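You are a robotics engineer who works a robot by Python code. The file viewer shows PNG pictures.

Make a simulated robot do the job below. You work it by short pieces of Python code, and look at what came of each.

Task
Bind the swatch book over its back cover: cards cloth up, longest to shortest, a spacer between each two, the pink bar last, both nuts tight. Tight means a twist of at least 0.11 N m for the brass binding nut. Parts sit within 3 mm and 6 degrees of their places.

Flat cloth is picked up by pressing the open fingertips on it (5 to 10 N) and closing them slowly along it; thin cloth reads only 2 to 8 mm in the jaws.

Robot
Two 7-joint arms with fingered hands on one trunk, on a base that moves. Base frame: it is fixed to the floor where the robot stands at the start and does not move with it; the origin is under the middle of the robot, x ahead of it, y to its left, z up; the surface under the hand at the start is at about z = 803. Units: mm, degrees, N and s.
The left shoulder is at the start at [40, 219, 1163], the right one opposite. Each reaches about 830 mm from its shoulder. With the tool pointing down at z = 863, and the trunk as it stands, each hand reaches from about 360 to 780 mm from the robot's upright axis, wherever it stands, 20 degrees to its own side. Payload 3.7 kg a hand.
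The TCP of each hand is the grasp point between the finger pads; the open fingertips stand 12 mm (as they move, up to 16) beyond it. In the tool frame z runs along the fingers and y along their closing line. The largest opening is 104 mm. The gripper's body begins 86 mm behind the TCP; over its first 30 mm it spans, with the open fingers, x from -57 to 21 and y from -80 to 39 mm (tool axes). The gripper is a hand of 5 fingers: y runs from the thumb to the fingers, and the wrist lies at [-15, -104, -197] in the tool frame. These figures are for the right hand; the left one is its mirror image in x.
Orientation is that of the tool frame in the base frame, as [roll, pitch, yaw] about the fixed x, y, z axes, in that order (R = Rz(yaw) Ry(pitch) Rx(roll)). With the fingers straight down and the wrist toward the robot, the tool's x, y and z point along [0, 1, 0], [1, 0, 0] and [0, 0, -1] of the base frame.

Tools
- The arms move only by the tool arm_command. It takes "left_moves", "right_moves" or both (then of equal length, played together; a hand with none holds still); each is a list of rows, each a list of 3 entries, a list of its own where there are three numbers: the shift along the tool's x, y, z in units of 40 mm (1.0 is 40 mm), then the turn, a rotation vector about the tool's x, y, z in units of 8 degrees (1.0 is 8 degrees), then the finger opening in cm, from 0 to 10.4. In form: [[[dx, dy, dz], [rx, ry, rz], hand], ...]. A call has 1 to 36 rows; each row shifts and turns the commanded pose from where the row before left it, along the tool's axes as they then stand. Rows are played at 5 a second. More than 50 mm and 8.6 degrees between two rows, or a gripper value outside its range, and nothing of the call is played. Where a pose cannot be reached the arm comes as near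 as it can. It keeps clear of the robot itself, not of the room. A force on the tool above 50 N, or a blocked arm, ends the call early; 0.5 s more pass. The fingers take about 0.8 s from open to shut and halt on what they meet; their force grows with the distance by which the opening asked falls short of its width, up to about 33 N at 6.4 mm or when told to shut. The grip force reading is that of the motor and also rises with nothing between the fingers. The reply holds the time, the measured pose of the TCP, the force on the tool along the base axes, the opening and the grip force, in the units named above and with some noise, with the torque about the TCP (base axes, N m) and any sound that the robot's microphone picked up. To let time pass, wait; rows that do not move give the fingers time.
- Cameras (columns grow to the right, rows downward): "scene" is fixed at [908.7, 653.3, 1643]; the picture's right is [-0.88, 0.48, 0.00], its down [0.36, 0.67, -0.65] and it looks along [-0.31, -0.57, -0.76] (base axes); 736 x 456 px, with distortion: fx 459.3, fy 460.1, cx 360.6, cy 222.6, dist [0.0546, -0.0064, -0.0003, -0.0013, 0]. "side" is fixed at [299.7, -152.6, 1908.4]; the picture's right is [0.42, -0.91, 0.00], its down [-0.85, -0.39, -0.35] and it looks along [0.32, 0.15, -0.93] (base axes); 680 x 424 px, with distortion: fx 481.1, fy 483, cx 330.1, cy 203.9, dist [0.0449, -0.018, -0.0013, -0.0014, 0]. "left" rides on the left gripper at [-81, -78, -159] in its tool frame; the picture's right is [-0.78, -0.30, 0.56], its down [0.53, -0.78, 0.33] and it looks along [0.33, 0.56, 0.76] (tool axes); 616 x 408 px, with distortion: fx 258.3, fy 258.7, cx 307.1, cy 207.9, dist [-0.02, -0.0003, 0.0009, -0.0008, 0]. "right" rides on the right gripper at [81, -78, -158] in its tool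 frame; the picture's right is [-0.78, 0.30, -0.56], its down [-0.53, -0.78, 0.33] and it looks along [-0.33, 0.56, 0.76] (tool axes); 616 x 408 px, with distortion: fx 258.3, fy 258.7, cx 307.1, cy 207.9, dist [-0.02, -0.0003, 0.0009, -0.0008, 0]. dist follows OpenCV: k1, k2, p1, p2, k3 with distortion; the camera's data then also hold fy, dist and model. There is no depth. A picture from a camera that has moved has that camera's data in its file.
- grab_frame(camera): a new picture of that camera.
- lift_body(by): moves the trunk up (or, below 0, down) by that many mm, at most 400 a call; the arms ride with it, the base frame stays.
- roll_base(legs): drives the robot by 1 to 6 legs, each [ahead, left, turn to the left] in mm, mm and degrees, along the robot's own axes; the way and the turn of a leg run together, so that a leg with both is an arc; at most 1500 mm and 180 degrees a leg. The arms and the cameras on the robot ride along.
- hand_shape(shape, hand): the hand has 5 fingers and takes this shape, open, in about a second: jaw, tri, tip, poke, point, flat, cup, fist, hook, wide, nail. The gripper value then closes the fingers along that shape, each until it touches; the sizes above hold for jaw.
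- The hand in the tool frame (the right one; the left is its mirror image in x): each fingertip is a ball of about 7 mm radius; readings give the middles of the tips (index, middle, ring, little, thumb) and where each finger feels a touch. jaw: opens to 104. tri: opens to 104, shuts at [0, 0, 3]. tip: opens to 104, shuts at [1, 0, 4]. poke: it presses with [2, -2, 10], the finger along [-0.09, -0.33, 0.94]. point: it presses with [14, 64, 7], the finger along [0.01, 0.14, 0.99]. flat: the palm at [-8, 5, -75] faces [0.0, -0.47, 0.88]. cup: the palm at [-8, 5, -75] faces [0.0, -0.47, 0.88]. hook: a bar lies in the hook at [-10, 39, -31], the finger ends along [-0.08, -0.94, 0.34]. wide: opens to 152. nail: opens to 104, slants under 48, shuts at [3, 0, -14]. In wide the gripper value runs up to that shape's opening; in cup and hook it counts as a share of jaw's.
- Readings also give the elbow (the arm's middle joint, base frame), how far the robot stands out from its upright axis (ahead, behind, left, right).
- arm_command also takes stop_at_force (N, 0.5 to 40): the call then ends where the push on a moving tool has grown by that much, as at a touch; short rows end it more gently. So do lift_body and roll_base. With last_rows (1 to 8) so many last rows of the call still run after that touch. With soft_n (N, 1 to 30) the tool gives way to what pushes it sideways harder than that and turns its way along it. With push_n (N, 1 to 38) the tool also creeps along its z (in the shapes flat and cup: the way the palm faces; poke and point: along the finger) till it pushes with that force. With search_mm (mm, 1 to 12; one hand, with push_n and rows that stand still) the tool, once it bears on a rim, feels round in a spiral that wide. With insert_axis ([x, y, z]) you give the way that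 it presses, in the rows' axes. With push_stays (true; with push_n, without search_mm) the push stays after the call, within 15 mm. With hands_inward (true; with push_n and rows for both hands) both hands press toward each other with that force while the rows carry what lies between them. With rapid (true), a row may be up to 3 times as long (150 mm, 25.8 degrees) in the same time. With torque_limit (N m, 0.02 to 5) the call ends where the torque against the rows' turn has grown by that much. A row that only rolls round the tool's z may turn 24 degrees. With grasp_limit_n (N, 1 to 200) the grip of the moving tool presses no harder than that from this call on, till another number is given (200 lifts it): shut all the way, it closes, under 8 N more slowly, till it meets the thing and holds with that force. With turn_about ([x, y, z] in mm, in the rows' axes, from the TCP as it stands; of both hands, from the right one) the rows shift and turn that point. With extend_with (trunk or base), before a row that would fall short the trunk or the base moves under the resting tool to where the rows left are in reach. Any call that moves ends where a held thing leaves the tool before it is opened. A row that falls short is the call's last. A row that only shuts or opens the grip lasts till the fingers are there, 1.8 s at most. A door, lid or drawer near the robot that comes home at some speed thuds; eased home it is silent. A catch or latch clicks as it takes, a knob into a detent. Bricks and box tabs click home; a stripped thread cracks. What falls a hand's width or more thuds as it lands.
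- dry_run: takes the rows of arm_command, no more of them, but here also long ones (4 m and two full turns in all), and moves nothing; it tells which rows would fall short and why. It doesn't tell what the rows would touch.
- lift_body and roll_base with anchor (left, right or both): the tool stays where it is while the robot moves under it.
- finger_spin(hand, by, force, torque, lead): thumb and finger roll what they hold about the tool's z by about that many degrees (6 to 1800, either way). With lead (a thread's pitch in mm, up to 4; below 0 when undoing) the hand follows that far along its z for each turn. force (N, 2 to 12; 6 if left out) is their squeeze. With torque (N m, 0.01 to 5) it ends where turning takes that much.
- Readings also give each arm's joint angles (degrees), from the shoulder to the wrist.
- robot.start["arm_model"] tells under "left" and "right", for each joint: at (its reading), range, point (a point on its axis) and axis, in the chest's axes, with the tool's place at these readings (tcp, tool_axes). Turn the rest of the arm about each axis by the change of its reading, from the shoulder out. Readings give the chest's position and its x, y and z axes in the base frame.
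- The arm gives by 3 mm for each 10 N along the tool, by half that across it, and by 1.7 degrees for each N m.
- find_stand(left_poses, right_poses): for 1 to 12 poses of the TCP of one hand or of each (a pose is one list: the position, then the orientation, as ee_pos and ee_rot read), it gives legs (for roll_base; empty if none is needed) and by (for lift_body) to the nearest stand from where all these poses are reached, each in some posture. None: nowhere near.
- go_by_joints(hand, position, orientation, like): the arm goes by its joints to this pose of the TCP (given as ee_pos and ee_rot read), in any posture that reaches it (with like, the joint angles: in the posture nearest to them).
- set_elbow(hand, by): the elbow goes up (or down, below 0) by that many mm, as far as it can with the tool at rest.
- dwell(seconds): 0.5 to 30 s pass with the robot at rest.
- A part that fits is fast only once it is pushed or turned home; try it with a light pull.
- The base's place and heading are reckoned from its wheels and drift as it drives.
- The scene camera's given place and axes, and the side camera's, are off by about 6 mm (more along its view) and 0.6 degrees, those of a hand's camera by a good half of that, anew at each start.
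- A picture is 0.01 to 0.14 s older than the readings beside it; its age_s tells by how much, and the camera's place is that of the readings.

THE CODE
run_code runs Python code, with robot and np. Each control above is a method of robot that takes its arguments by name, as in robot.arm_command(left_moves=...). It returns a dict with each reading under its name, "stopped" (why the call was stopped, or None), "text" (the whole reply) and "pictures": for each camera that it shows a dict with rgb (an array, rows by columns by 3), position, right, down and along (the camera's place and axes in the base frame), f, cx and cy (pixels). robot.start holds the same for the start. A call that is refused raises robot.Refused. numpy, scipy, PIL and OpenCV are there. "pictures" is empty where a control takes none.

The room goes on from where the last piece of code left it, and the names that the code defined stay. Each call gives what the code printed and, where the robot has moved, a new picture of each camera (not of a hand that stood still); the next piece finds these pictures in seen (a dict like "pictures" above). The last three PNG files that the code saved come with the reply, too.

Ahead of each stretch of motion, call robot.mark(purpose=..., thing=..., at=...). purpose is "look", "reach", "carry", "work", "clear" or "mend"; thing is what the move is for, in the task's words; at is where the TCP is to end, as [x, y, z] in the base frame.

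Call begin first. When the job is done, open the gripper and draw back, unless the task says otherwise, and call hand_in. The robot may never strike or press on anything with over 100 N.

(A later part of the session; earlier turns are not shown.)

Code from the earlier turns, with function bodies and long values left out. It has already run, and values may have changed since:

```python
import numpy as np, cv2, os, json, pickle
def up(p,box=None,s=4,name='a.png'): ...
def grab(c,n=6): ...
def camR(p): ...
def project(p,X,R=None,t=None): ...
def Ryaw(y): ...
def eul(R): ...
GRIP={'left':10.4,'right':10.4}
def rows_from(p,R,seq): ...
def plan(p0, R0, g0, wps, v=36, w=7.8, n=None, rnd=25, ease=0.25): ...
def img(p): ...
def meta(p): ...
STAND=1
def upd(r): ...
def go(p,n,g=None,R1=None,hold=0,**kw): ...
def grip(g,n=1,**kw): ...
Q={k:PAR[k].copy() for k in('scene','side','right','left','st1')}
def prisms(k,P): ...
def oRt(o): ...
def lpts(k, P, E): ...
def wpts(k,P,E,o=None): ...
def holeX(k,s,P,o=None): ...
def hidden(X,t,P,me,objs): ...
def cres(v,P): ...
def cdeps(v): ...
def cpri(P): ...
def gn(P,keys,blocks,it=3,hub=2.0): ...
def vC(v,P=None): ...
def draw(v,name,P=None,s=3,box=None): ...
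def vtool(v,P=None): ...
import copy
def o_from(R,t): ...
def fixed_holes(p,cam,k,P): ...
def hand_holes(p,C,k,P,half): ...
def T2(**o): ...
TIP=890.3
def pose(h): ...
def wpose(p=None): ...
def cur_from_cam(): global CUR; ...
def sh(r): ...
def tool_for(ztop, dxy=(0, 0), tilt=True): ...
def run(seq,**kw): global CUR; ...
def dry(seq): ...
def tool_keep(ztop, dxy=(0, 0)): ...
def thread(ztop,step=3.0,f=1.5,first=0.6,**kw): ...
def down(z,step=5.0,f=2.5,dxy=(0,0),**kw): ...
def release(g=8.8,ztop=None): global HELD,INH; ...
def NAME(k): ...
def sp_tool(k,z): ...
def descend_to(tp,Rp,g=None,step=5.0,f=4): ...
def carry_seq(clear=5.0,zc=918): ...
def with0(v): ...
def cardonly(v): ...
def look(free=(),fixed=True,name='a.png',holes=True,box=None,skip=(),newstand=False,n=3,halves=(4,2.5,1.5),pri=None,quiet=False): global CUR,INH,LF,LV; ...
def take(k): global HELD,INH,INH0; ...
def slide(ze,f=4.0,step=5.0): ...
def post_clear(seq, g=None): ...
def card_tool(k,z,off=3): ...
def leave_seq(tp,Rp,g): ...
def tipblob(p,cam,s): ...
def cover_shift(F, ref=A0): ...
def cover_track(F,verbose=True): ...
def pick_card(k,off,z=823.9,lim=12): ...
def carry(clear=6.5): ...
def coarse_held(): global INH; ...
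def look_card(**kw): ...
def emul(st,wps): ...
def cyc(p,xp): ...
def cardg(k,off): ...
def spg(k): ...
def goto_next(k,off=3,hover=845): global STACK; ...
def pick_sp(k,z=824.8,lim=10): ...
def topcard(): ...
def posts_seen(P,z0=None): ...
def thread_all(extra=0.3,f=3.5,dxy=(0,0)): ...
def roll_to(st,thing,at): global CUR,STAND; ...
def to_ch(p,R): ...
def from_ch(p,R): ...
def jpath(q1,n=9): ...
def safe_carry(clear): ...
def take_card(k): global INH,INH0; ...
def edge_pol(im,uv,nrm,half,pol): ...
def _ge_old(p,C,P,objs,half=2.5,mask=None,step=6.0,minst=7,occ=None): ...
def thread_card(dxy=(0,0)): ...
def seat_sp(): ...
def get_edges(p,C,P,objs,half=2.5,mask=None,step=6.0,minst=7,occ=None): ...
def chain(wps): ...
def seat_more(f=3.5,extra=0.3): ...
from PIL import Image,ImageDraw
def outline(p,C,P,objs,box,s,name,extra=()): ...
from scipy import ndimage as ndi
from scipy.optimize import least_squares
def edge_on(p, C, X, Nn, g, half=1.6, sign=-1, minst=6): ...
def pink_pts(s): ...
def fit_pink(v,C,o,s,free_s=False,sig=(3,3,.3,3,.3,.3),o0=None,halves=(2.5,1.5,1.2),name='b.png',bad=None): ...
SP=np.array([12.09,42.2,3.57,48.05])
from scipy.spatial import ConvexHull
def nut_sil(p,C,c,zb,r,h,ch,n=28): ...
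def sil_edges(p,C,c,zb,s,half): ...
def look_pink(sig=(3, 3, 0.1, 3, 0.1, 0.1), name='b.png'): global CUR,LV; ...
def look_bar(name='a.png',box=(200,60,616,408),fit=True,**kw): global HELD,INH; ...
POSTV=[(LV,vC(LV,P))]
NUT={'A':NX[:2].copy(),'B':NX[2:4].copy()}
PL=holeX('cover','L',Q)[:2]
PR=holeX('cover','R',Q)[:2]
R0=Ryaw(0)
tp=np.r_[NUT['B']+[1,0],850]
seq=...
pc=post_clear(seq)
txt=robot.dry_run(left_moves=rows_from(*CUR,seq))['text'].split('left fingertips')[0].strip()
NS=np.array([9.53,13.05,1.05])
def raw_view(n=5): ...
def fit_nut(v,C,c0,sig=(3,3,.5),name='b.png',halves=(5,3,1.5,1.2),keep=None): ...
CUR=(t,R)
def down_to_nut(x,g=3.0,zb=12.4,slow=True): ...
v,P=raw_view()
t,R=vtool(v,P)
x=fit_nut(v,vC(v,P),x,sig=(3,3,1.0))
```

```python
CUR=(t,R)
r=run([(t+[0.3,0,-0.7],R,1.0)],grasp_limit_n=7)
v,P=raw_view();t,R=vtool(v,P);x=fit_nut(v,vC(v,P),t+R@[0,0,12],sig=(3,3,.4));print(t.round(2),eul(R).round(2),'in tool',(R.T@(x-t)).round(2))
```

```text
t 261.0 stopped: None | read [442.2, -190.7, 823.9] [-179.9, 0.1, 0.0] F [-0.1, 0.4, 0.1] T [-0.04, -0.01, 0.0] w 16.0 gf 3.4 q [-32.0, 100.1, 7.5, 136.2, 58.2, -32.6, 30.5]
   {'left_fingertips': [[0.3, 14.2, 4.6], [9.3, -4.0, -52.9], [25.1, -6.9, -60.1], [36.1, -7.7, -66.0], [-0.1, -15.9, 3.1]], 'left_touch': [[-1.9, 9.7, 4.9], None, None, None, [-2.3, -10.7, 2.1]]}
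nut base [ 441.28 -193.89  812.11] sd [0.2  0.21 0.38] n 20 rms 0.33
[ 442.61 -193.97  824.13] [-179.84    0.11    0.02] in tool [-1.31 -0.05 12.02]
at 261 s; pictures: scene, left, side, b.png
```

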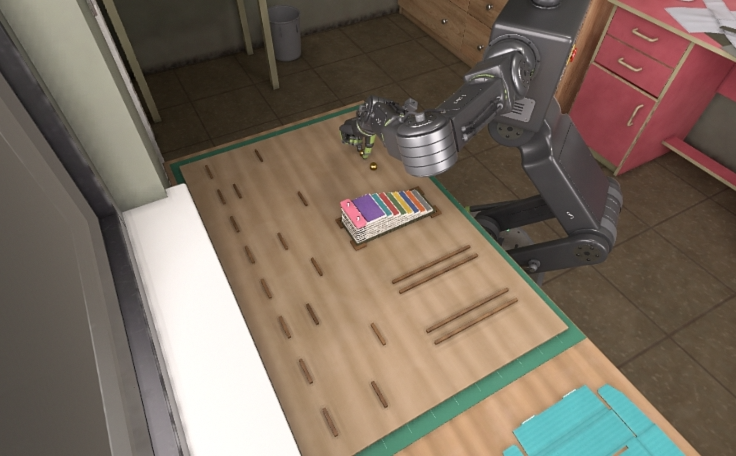

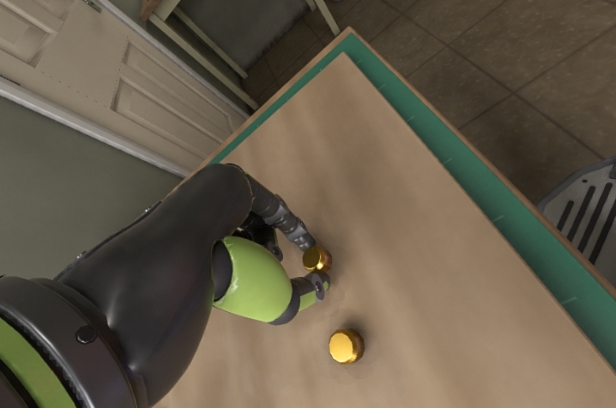

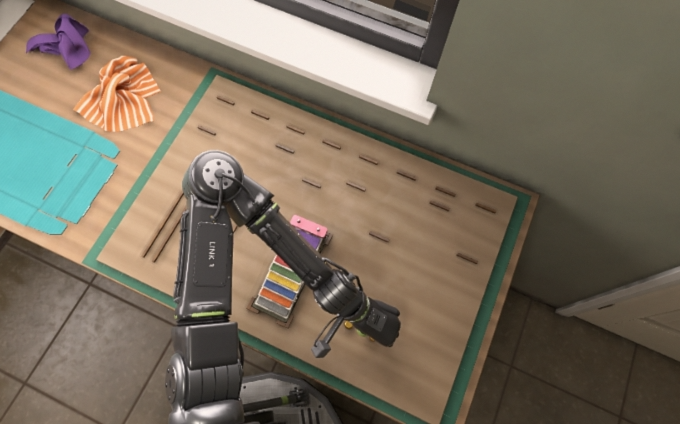

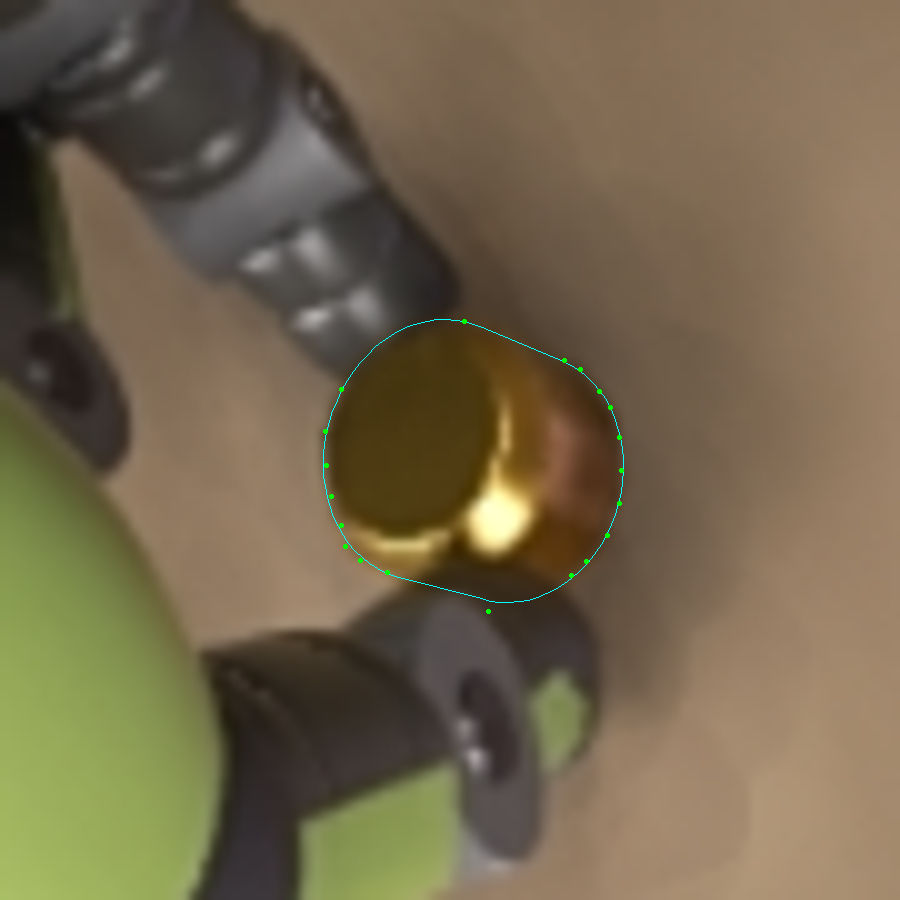

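```python
CUR=(t,R);NIN=R.T@(x-t)
def nut_tool(pp,zb): R0=Ryaw(0);return np.r_[pp,zb]-R0@NIN,R0
def carry_nut(pp,clear=4.0):
    t,R=CUR;g=GRIP['left'];tp,Rp=nut_tool(pp,TIP+clear);d=tp[:2]-t[:2];u=d/np.linalg.norm(d);L=np.linalg.norm(d)
    seq=[(t+[0,0,5],R,g),(t+[0,0,14],R,g)]
    seq+=plan(seq[-1][0],R,g,[(np.r_[t[:2]+u*14,t[2]+52],None,None),(np.r_[t[:2]+u*min(110,L-90),916],Rp,None),(np.r_[tp[:2]-u*12,917],Rp,None),(tp,Rp,None)],v=34,rnd=26)
    txt=robot.dry_run(left_moves=rows_from(*CUR,seq+[(*nut_tool(pp,881),g)]))['text'].split('left fingertips')[0].strip();print(txt)
    if not txt.startswith('every'): return False
    robot.mark(purpose='carry',thing='brass binding nut',at=[float(a) for a in nut_tool(pp,887)[0]]);run(seq);return True
def look_stack(**kw):
    a=dict(skip=['pink'],holes=False,fixed=False,box=(200,60,616,408),n=5,halves=(4,3,2,1.5));a.update(kw);return look(**a)
if carry_nut(PL):
    P=look_stack();t,R=CUR
    x=fit_nut(LV,vC(LV,P),t+R@NIN,sig=(3,3,.4));print('in tool',(R.T@(x-t)).round(2),'to post',(x[:2]-PL).round(2))
```

```text
every row is in reach
t 264.9 stopped: None | read [589.7, 63.2, 905.7] [180.0, -0.1, 0.2] F [-0.5, 0.4, -0.2] T [-0.04, 0.01, -0.01] w 14.6 gf 3.5 q [60.2, 127.4, -80.3, 107.9, 140.3, -53.8, -72.7]
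   {'left_fingertips': [[0.3, 14.2, 4.6], [8.0, -3.0, -53.3], [24.9, -6.4, -61.3], [36.0, -7.0, -66.7], [-0.1, -15.9, 3.1]], 'left_touch': [[-1.6, 9.3, 2.3], None, None, None, [-1.3, -9.7, 1.8]]}
tool [590.37  59.42 906.4 ] [179.89   0.03   0.06] e [-0.05  0.18 -0.37  0.41  0.86  0.99] sd [0.32 0.34 0.25] rms 0.43 182 []
nut base [589.01  59.55 894.28] sd [0.21 0.21 0.4 ] n 19 rms 0.34
in tool [-1.36 -0.15 12.13] to post [-1.87  0.97]
at 265 s; pictures: scene, left, side, a.png, b.png
```

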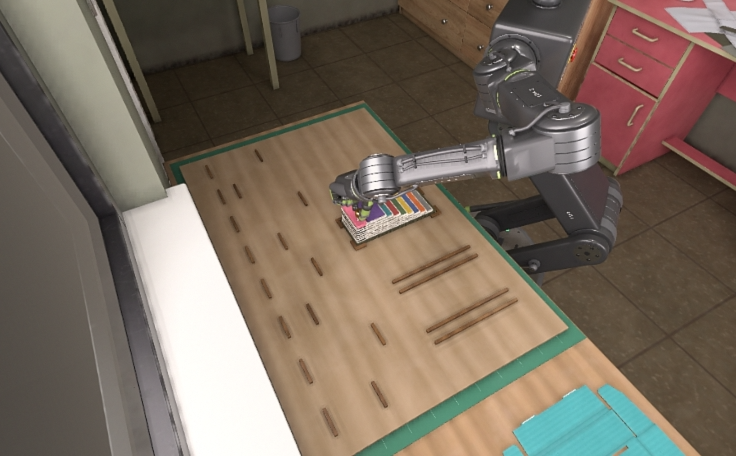

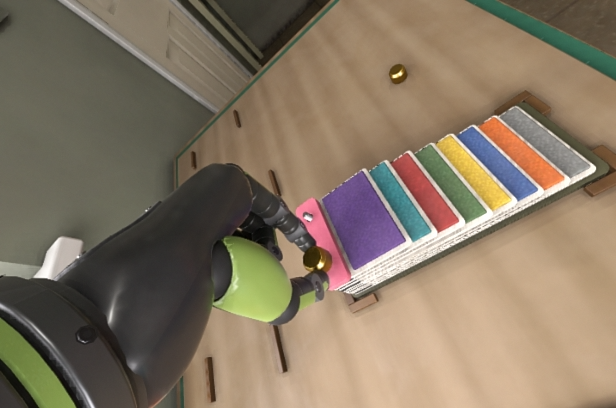

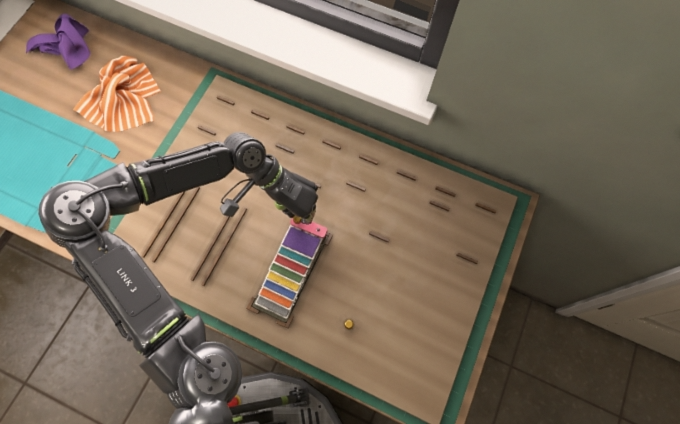

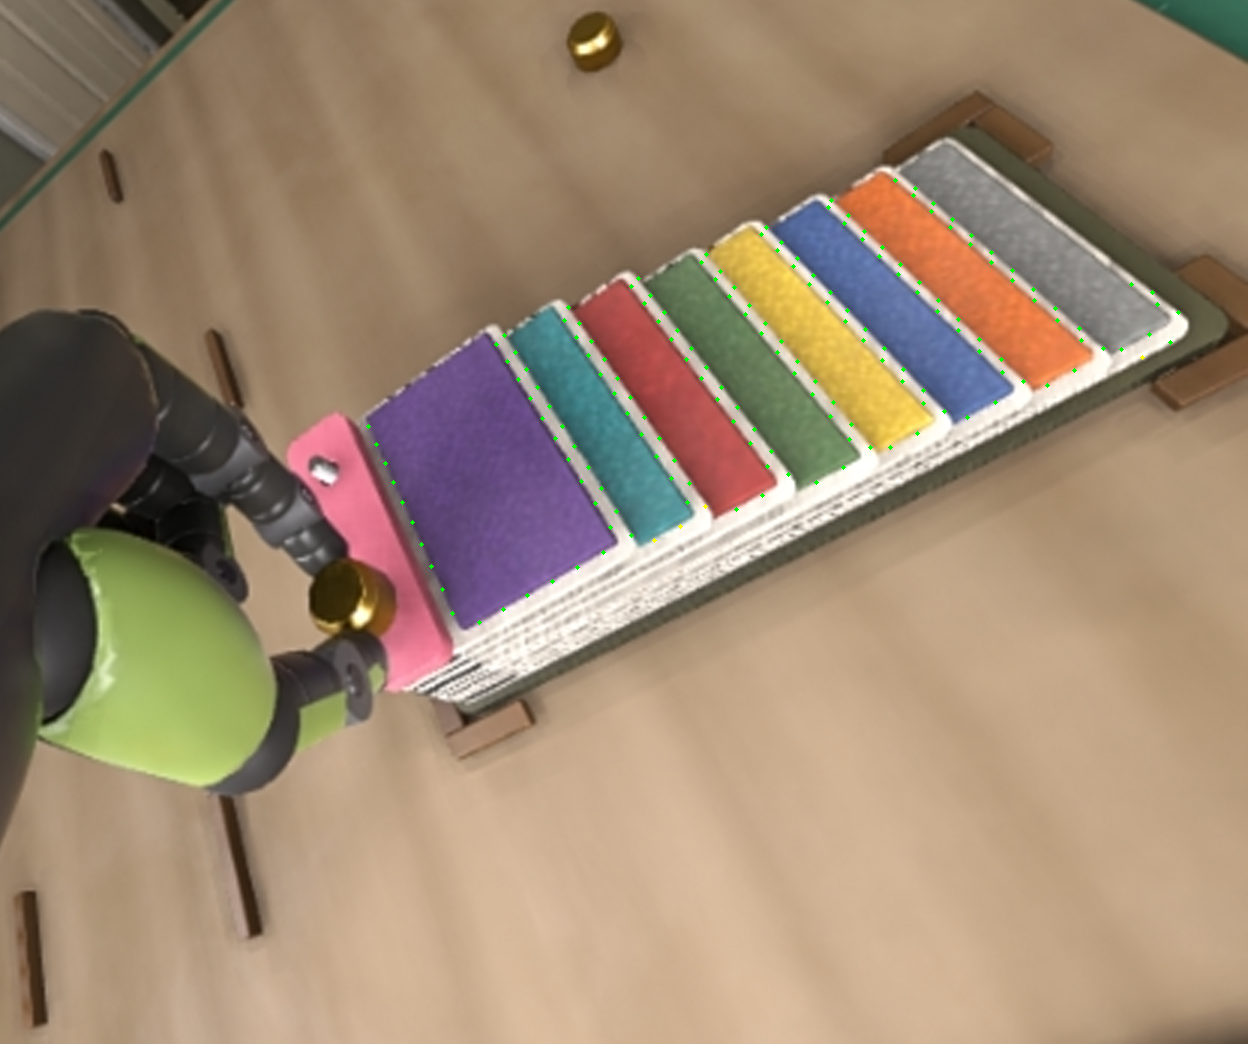

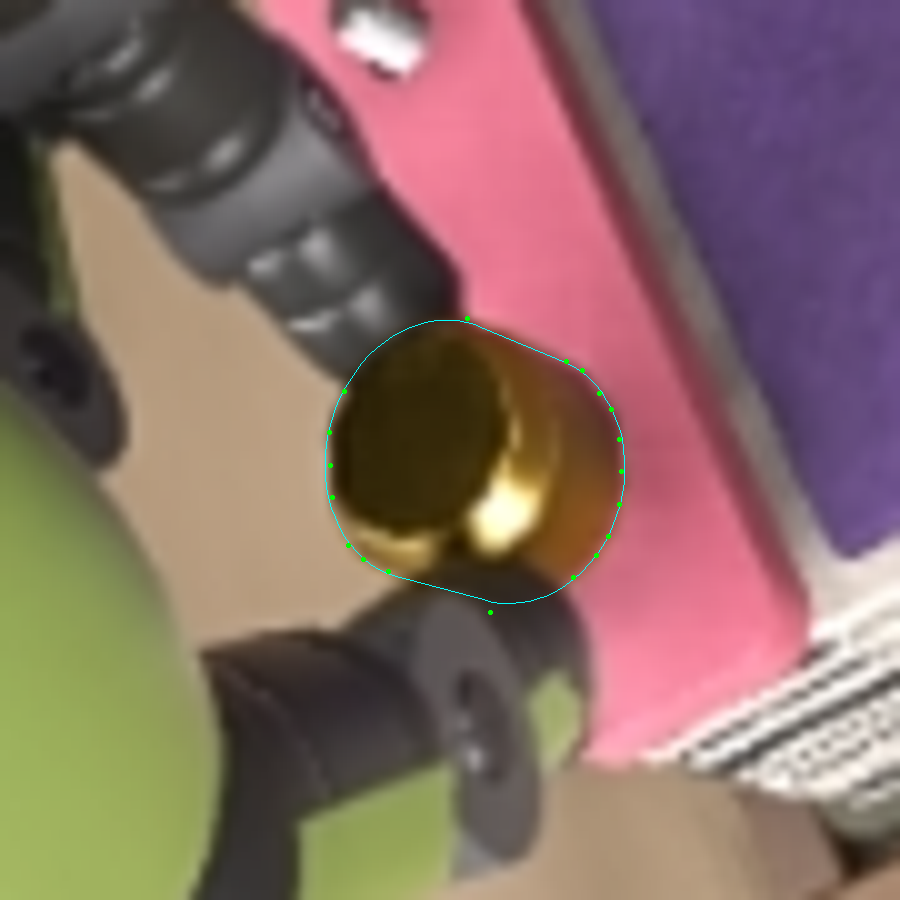

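```python
def post_over(v,C,name,sides='LR',sc=12,hs=22):
    W=Image.new('RGB',(2*hs*sc*len(sides),2*hs*sc));p=v['full'];a=np.linspace(0,6.283,40)
    for i,s_ in enumerate(sides):
        c=PL if s_=='L' else PR;u=project(p,np.r_[c,886],*C)[0].round().astype(int);box=(u[0]-hs,u[1]-hs,u[0]+hs,u[1]+hs)
        im=Image.fromarray(p['rgb']).crop(box).resize((2*hs*sc,)*2,Image.BICUBIC);d=ImageDraw.Draw(im)
        for z,r_,col in ((881,2.85,(0,255,255)),(889.3,2.85,(0,255,0)),(890.3,1.9,(255,255,0))):
            d.line([tuple(q) for q in (project(p,np.c_[c[0]+r_*np.cos(a),c[1]+r_*np.sin(a),np.full(40,z)],*C)-box[:2]+.5)*sc],fill=col)
        W.paste(im,(2*hs*sc*i,0))
    W.save(name)
post_over(*POSTV[0],'a.png');post_over(LV,vC(LV,P),'b.png','R')
o,_=fit_pink(LV,vC(LV,P),Q['o_pink'],SP,sig=(2,2,.3,2,.1,.1),halves=(3,2,1.2),bad=lambda X,K:(K==2)|((X[:,0]>0)&(X[:,1]>-20)),name='c.png');print(Q['o_pink'])
```

```text
pink [591.    34.66 880.96   1.14   0.     0.  ] [12.09 42.2   3.57 48.05] sd [0.15 0.29 0.3  0.17 0.1  0.1 ] n [np.int64(19), np.int64(6), np.int64(0)] rms 0.09
[591.07930527  34.40279139 880.9631289    1.22785461   0.           0.        ]
at 265 s; pictures: a.png, b.png, c.png
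```

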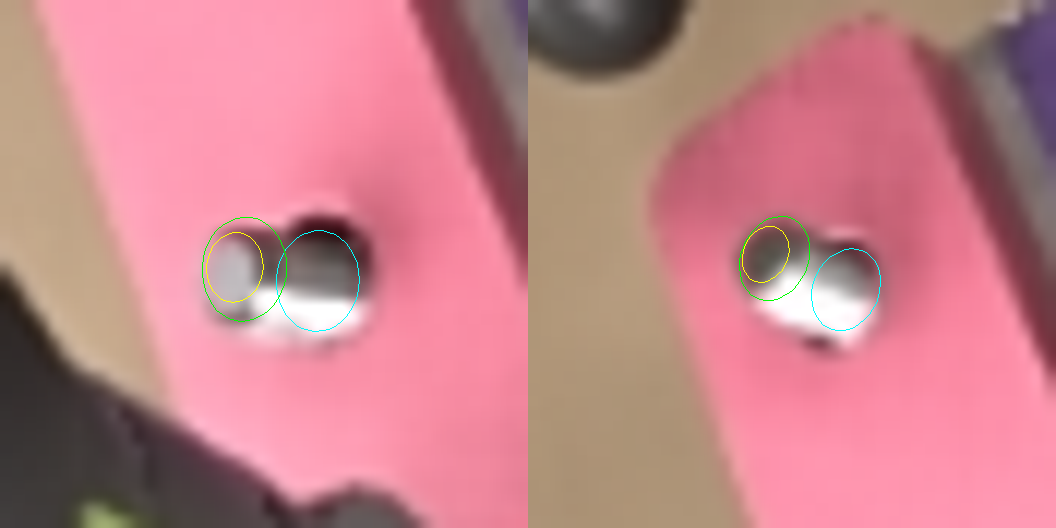

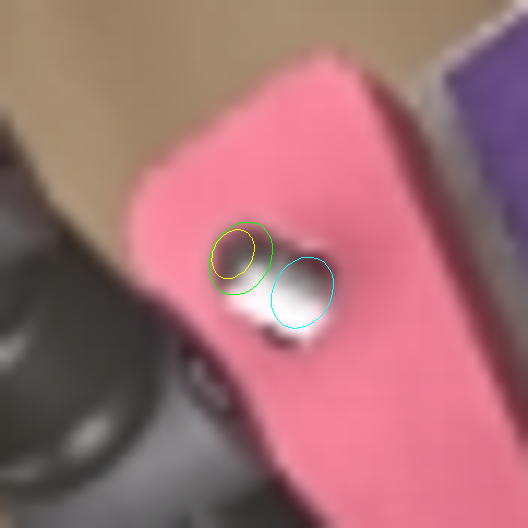

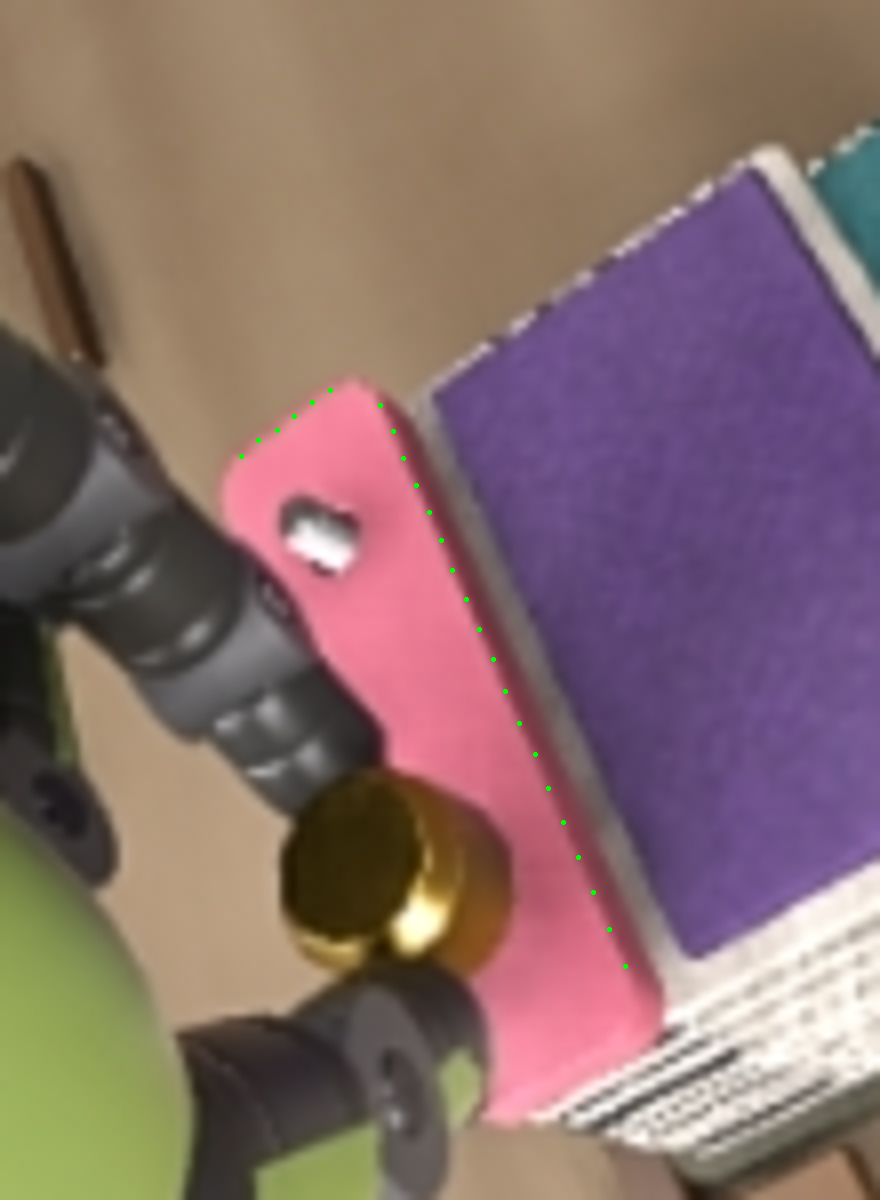

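```python
NIN=CUR[1].T@(x-CUR[0]);PL=PL+[0,0.55];PR=PR+[0,0.55];g=GRIP['left']
r=run([(*nut_tool(PL,z),g) for z in (893.5,892.6,891.3,890,888.5,887,885.5,884)],stop_at_force=2.2)
P=look_stack(name=None);t,R=CUR
x=fit_nut(LV,vC(LV,P),t+R@NIN,sig=(3,3,.8));print('in tool',(R.T@(x-t)).round(2),'to post',(x[:2]-PL).round(2));up(LF['scene'],(320,180,400,250),12,'c.png')
```

```text
t 266.9 stopped: None | read [592.3, 61.8, 897.4] [180.0, -0.1, 0.2] F [-0.1, -0.2, 0.5] T [0.01, 0.03, 0.02] w 14.5 gf 3.3 q [60.5, 126.4, -81.9, 107.5, 140.0, -52.7, -73.4]
   {'left_fingertips': [[0.3, 14.2, 4.6], [8.0, -3.0, -53.3], [24.9, -6.4, -61.3], [36.0, -7.0, -66.7], [-0.1, -15.9, 3.1]], 'left_touch': [[-2.0, 9.3, 4.2], None, None, None, [-1.1, -9.7, 2.0]]}
tool [592.82  58.58 896.89] [179.88  -0.02   0.06] e [-0.03  0.15 -0.16  1.15  0.86  1.5 ] sd [0.29 0.32 0.24] rms 0.4 178 []
nut base [591.78  58.13 884.19] sd [0.39 0.39 0.81] n 20 rms 0.38
in tool [-1.05  0.42 12.71] to post [ 0.9  -0.99]
at 267 s; pictures: scene, left, side, b.png, c.png
```

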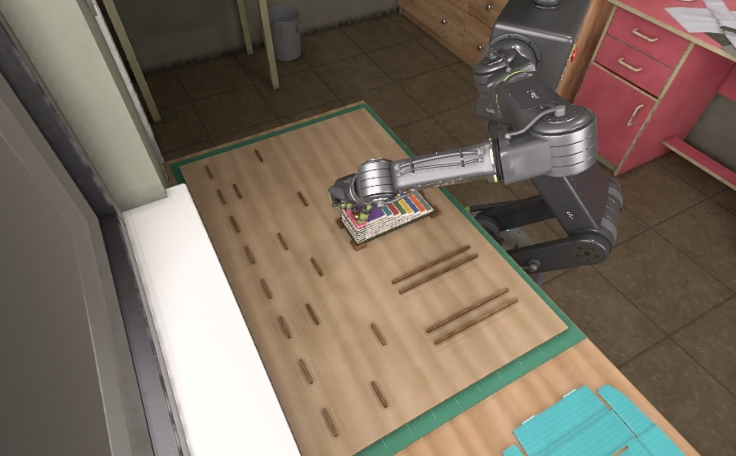

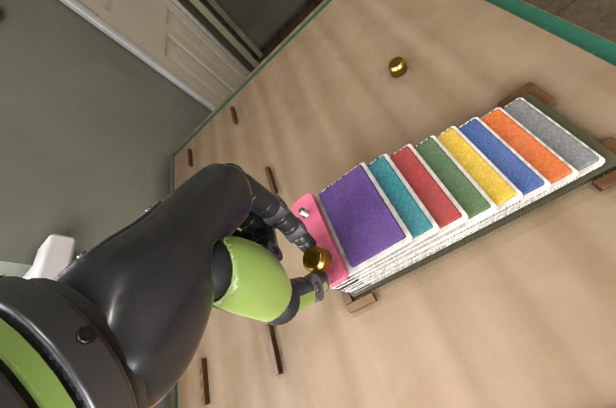

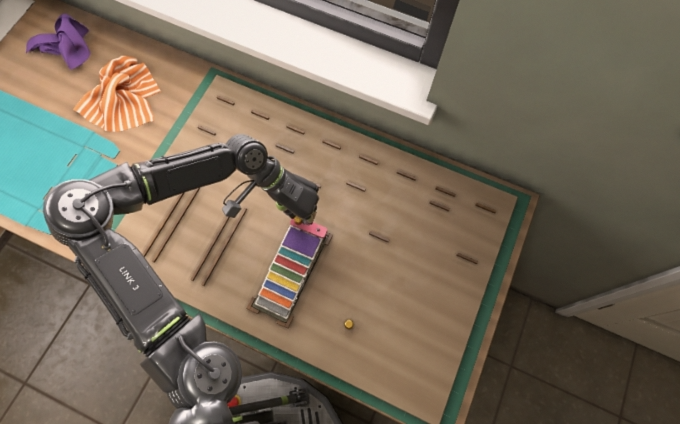

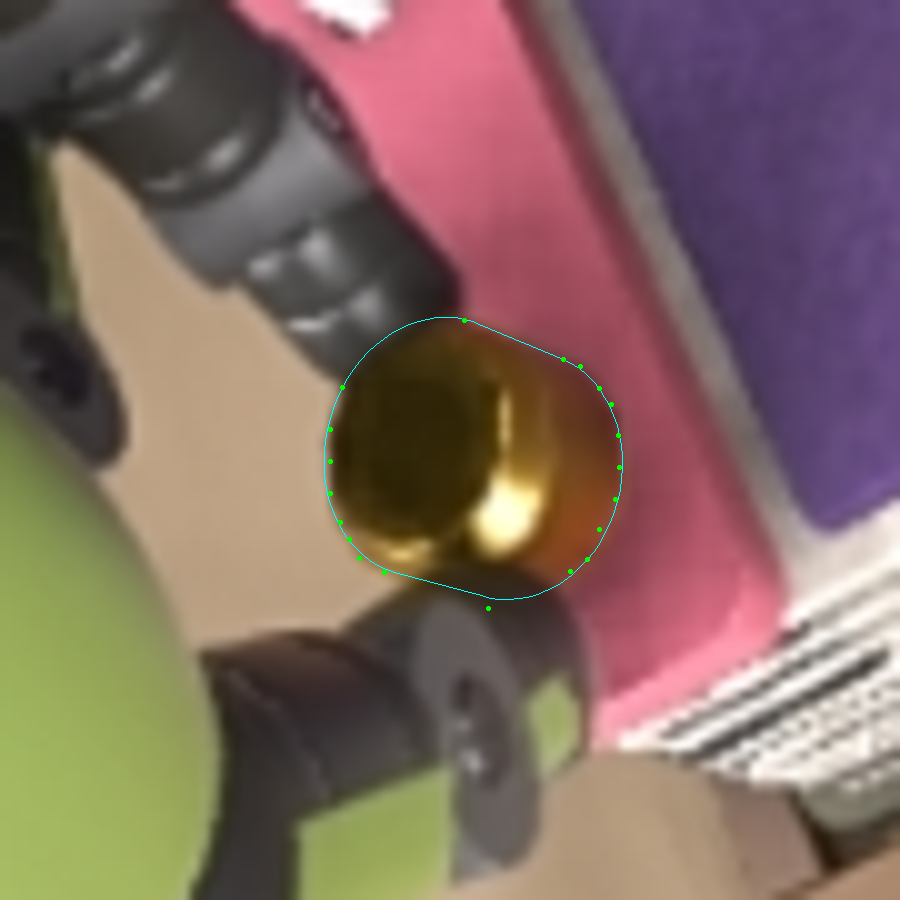

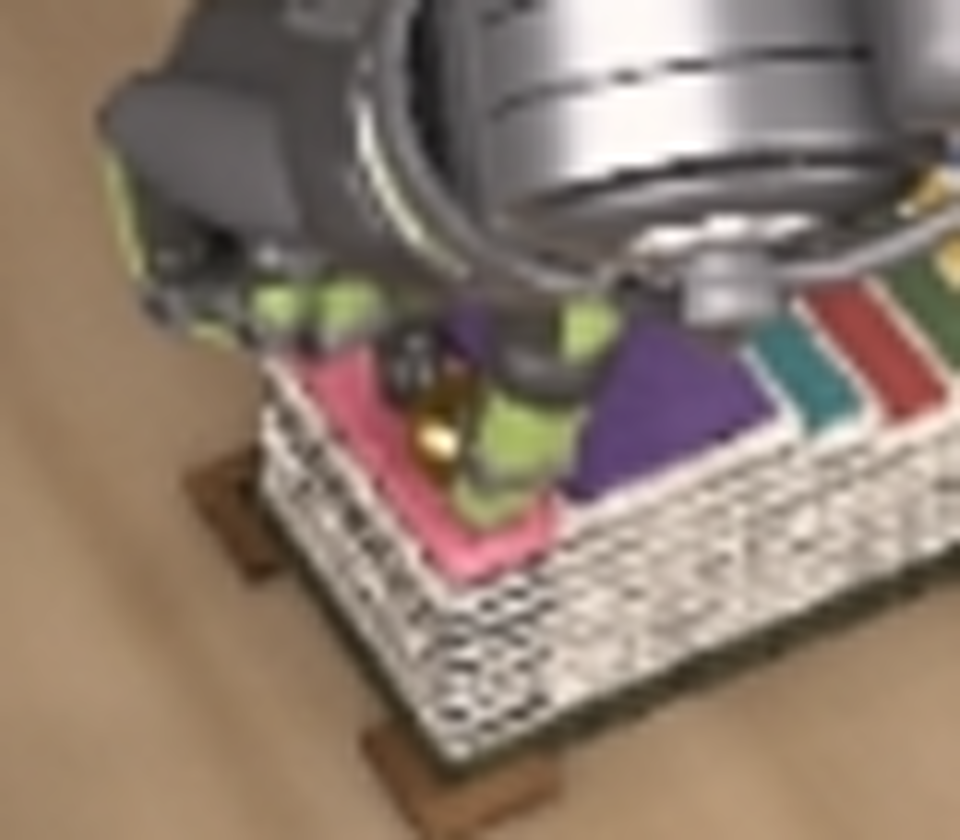

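```python
t,R=CUR
r=run([(t+[-0.6,0.4,-dz],R,g) for dz in (0.7,1.5,2.3,3.1,3.9)],stop_at_force=1.8)
P=look_stack(name=None);t,R=CUR
x=fit_nut(LV,vC(LV,P),t+R@NIN,sig=(3,3,.5));print('in tool',(R.T@(x-t)).round(2),'to post',(x[:2]-PL).round(2));print(r['text'][:600])
```

```text
t 268.2 stopped: stopped in row 4 (left hand): the force on the tool changed by as much as was asked; the commanded pose now lies on the row's line, as far along as the tool got | read [591.8, 62.3, 895.3] [180.0, -0.1, 0.2] F [2.2, 1.6, 1.1] T [0.02, -0.02, 0.03] w 14.5 gf 5.0 q [60.6, 126.4, -82.0, 107.7, 139.9, -52.6, -73.4]
   {'left_fingertips': [[-1.4, 14.3, 3.7], [7.5, -3.2, -54.8], [24.5, -5.7, -63.0], [37.1, -6.9, -68.2], [-0.1, -15.9, 3.1]], 'left_touch': [[-3.3, 9.9, 3.9], None, None, None, [-1.5, -9.7, 2.8]], 'stopped in row 4 (left hand)': "the force on the tool changed by as much as was asked; the commanded pose now lies on the row's line, as far along as the tool got"}
tool [592.84  58.51 896.11] [179.9   -0.05   0.04] e [-0.07  0.15 -0.25  1.31  0.85  1.11] sd [0.3  0.33 0.24] rms 0.42 177 []
nut base [591.88  58.2  883.93] sd [0.24 0.25 0.46] n 19 rms 0.36
in tool [-0.97  0.29 12.17] to post [ 1.01 -0.93]
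clock: 268.2
left_ee_pos: [591.8, 62.3, 895.3]
left_ee_rot: [180.0, -0.1, 0.2]
left_force: [2.2, 1.6, 1.1]
left_ft_torque: [0.02, -0.02, 0.03]
left_grip_width: 14.5
left_finger_force: 5.0
left_shape: tip
left_fingertips: [[-1.4, 14.3, 3.7], [7.5, -3.2, -54.8], [24.5, -5.7, -63.0], [37.1, -6.9, -68.2], [-0.1, -15.9, 3.1]]
left_touch: [[-3.3, 9.9, 3.9], -, -, -, [-1.5, -9.7, 2.8]]
left_joint angles: [60.6, 126.4, -82.0, 107.7, 139.9, -52.6, -73.4]
left_elbow: [367.2, 309.1, 1190.4]
right_ee_pos: [129.4, -552.5, 1045.0]
right_ee_rot: [-180.0, 0.2, 34.9]
right_force: [0.2, -1.1, 0.0]
right_ft_torq
at 268 s; pictures: scene, side, b.png
```

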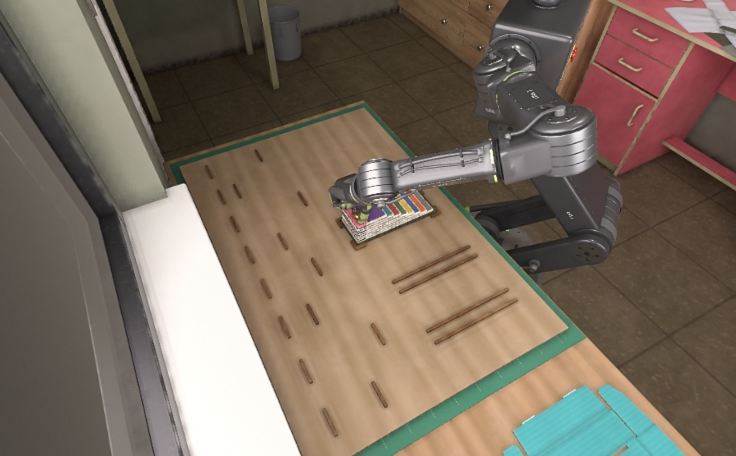

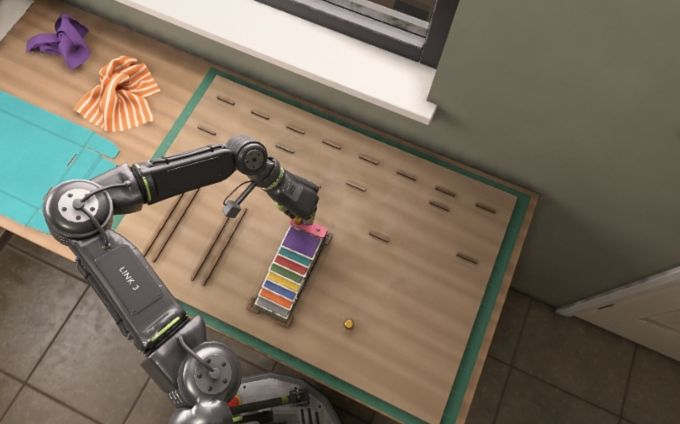

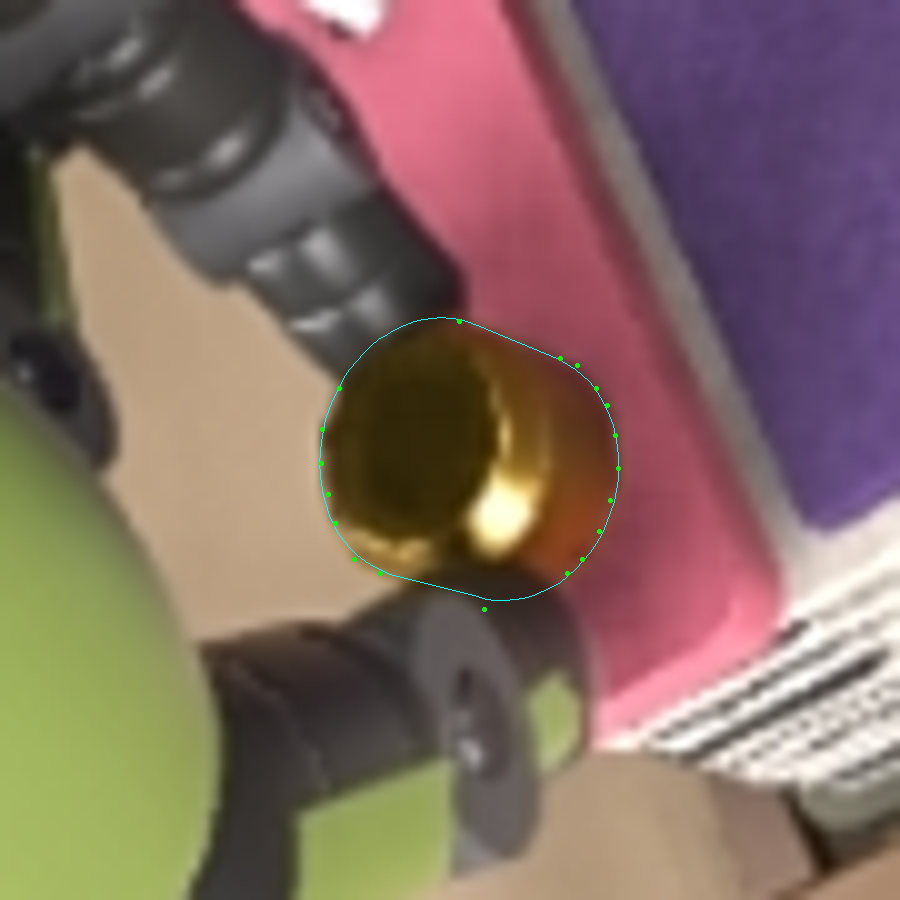

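```python
robot.mark(purpose='work',thing='brass binding nut',at=[float(a) for a in CUR[0]+[0,0,-3]])
x0=x.copy();LV0=(LV,vC(LV,P))
r=upd(robot.finger_spin(hand='left',by=360,force=6,torque=0.15,lead=1.0));print(r['text'])
P=look_stack(name=None);t,R=CUR
x=fit_nut(LV,vC(LV,P),x0-[0,0,1],sig=(.3,.3,3));print('in tool',(R.T@(x-t)).round(2),'to post',(x[:2]-PL).round(2))
```

```text
clock: 288.7
left_ee_pos: [592.1, 62.1, 895.0]
left_ee_rot: [180.0, -0.1, 0.2]
left_force: [-0.7, -0.1, 0.7]
left_ft_torque: [0.0, 0.0, -0.05]
left_grip_width: 22.8
left_finger_force: 0.1
left_shape: tip
left_fingertips: [[-1.2, 18.2, 3.2], [8.8, -3.3, -47.7], [25.3, -6.6, -55.7], [36.7, -8.2, -62.0], [0.4, -21.0, 3.2]]
left_joint angles: [60.6, 126.4, -82.2, 107.7, 139.9, -52.5, -73.4]
left_elbow: [369.8, 308.6, 1189.0]
right_ee_pos: [129.4, -552.4, 1045.0]
right_ee_rot: [-180.0, 0.2, 34.9]
right_force: [0.0, 0.1, -0.1]
right_ft_torque: [0.01, -0.05, -0.02]
right_grip_width: 103.6
right_finger_force: 0.1
right_shape: jaw
right_fingertips: [[5.8, 58.0, 2.4], [-11.7, 58.4, 3.7], [-27.7, 58.6, 0.0], [-43.1, 56.7, -19.2], [0.0, -58.6, 2.1]]
right_joint angles: [78.2, 46.7, -45.8, 118.9, -116.1, 108.0, -124.7]
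right_elbow: [-175.1, -528.0, 1071.6]
trunk travel left (down, up): [-342.0, 130.0]
robot x, y, heading: [31.9, -61.0, -54.9]
stands out: [537.0, 379.0, 659.0, 516.0]
chest position: [33.1, -56.8, 1104.5]
chest axes: [[0.5726, -0.8198, 0.0], [0.8198, 0.5726, -0.0011], [0.0009, 0.0006, 1.0]]
fingers rolled: 362.0
strokes: 10
tool [592.57  57.66 895.36] [179.93   0.01  -0.28] e [-0.08  0.05 -0.61  3.13  0.98  1.48] sd [0.29 0.33 0.24] rms 0.45 176 []
nut base [591.92  57.84 882.68] sd [0.24 0.25 0.52] n 26 rms 0.37
in tool [-0.65 -0.2  12.68] to post [ 1.04 -1.29]
at 289 s; pictures: scene, left, side, b.png
```

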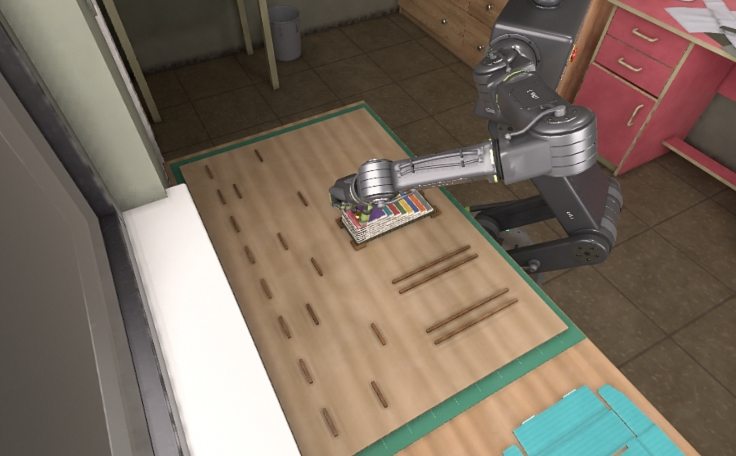

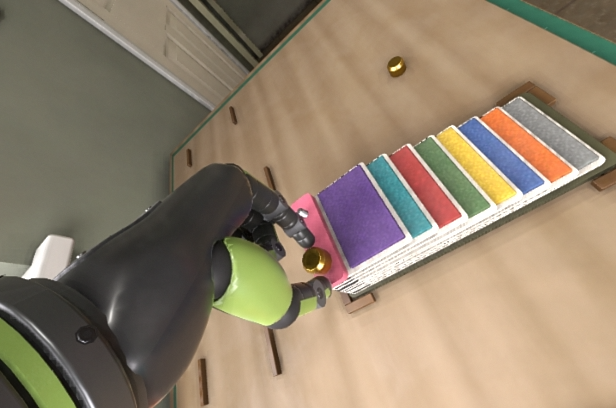

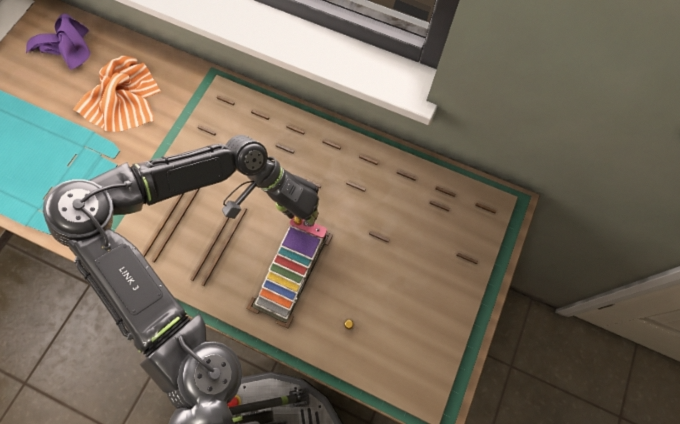

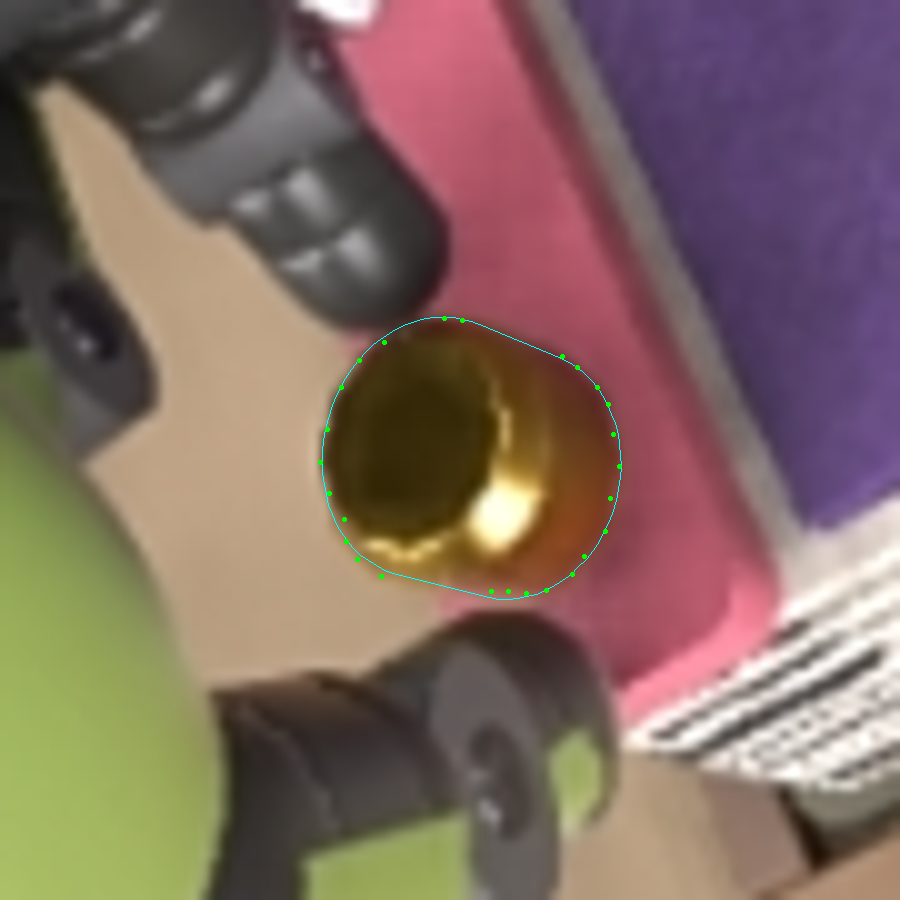

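```python
x1=x.copy();LV1=(LV,vC(LV,P))
r=upd(robot.finger_spin(hand='left',by=900,force=6,torque=0.15,lead=1.0));print(r['stopped']);print('\n'.join(l for l in r['text'].split('\n') if not l.startswith(('right','chest','trunk','stands'))))
P=look_stack(name='a.png');t,R=CUR
x=fit_nut(LV,vC(LV,P),x1-[0,0,1],sig=(.3,.3,3));print('in tool',(R.T@(x-t)).round(2),'to post',(x[:2]-PL).round(2));up(LF['scene'],(310,160,450,260),8,'c.png')
```

```text
None
clock: 338.6
left_ee_pos: [590.1, 60.8, 893.4]
left_ee_rot: [-179.9, -0.1, 0.2]
left_force: [0.6, -0.6, -0.5]
left_mean force: [0.1, 0.79, 0.13]
left_ft_torque: [0.02, 0.0, 0.02]
left_grip_width: 23.0
left_finger_force: 0.1
left_shape: tip
left_fingertips: [[-1.2, 18.2, 3.2], [8.9, -4.1, -52.1], [25.0, -5.5, -58.6], [36.0, -7.4, -65.3], [0.6, -20.1, 3.2]]
left_joint angles: [60.7, 126.2, -82.6, 107.7, 139.8, -52.2, -73.6]
left_elbow: [367.7, 311.1, 1188.4]
robot x, y, heading: [31.9, -61.0, -54.9]
fingers rolled: 900.0
strokes: 24
tool [592.2   57.88 893.03] [179.87  -0.02  -0.19] e [-0.08  0.05 -0.52  1.45 -0.16  1.43] sd [0.28 0.32 0.23] rms 0.44 178 []
nut base [592.02  57.67 879.47] sd [0.23 0.24 0.5 ] n 23 rms 0.4
in tool [-0.19  0.18 13.57] to post [ 1.15 -1.45]
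at 339 s; pictures: scene, side, a.png, b.png, c.png
```

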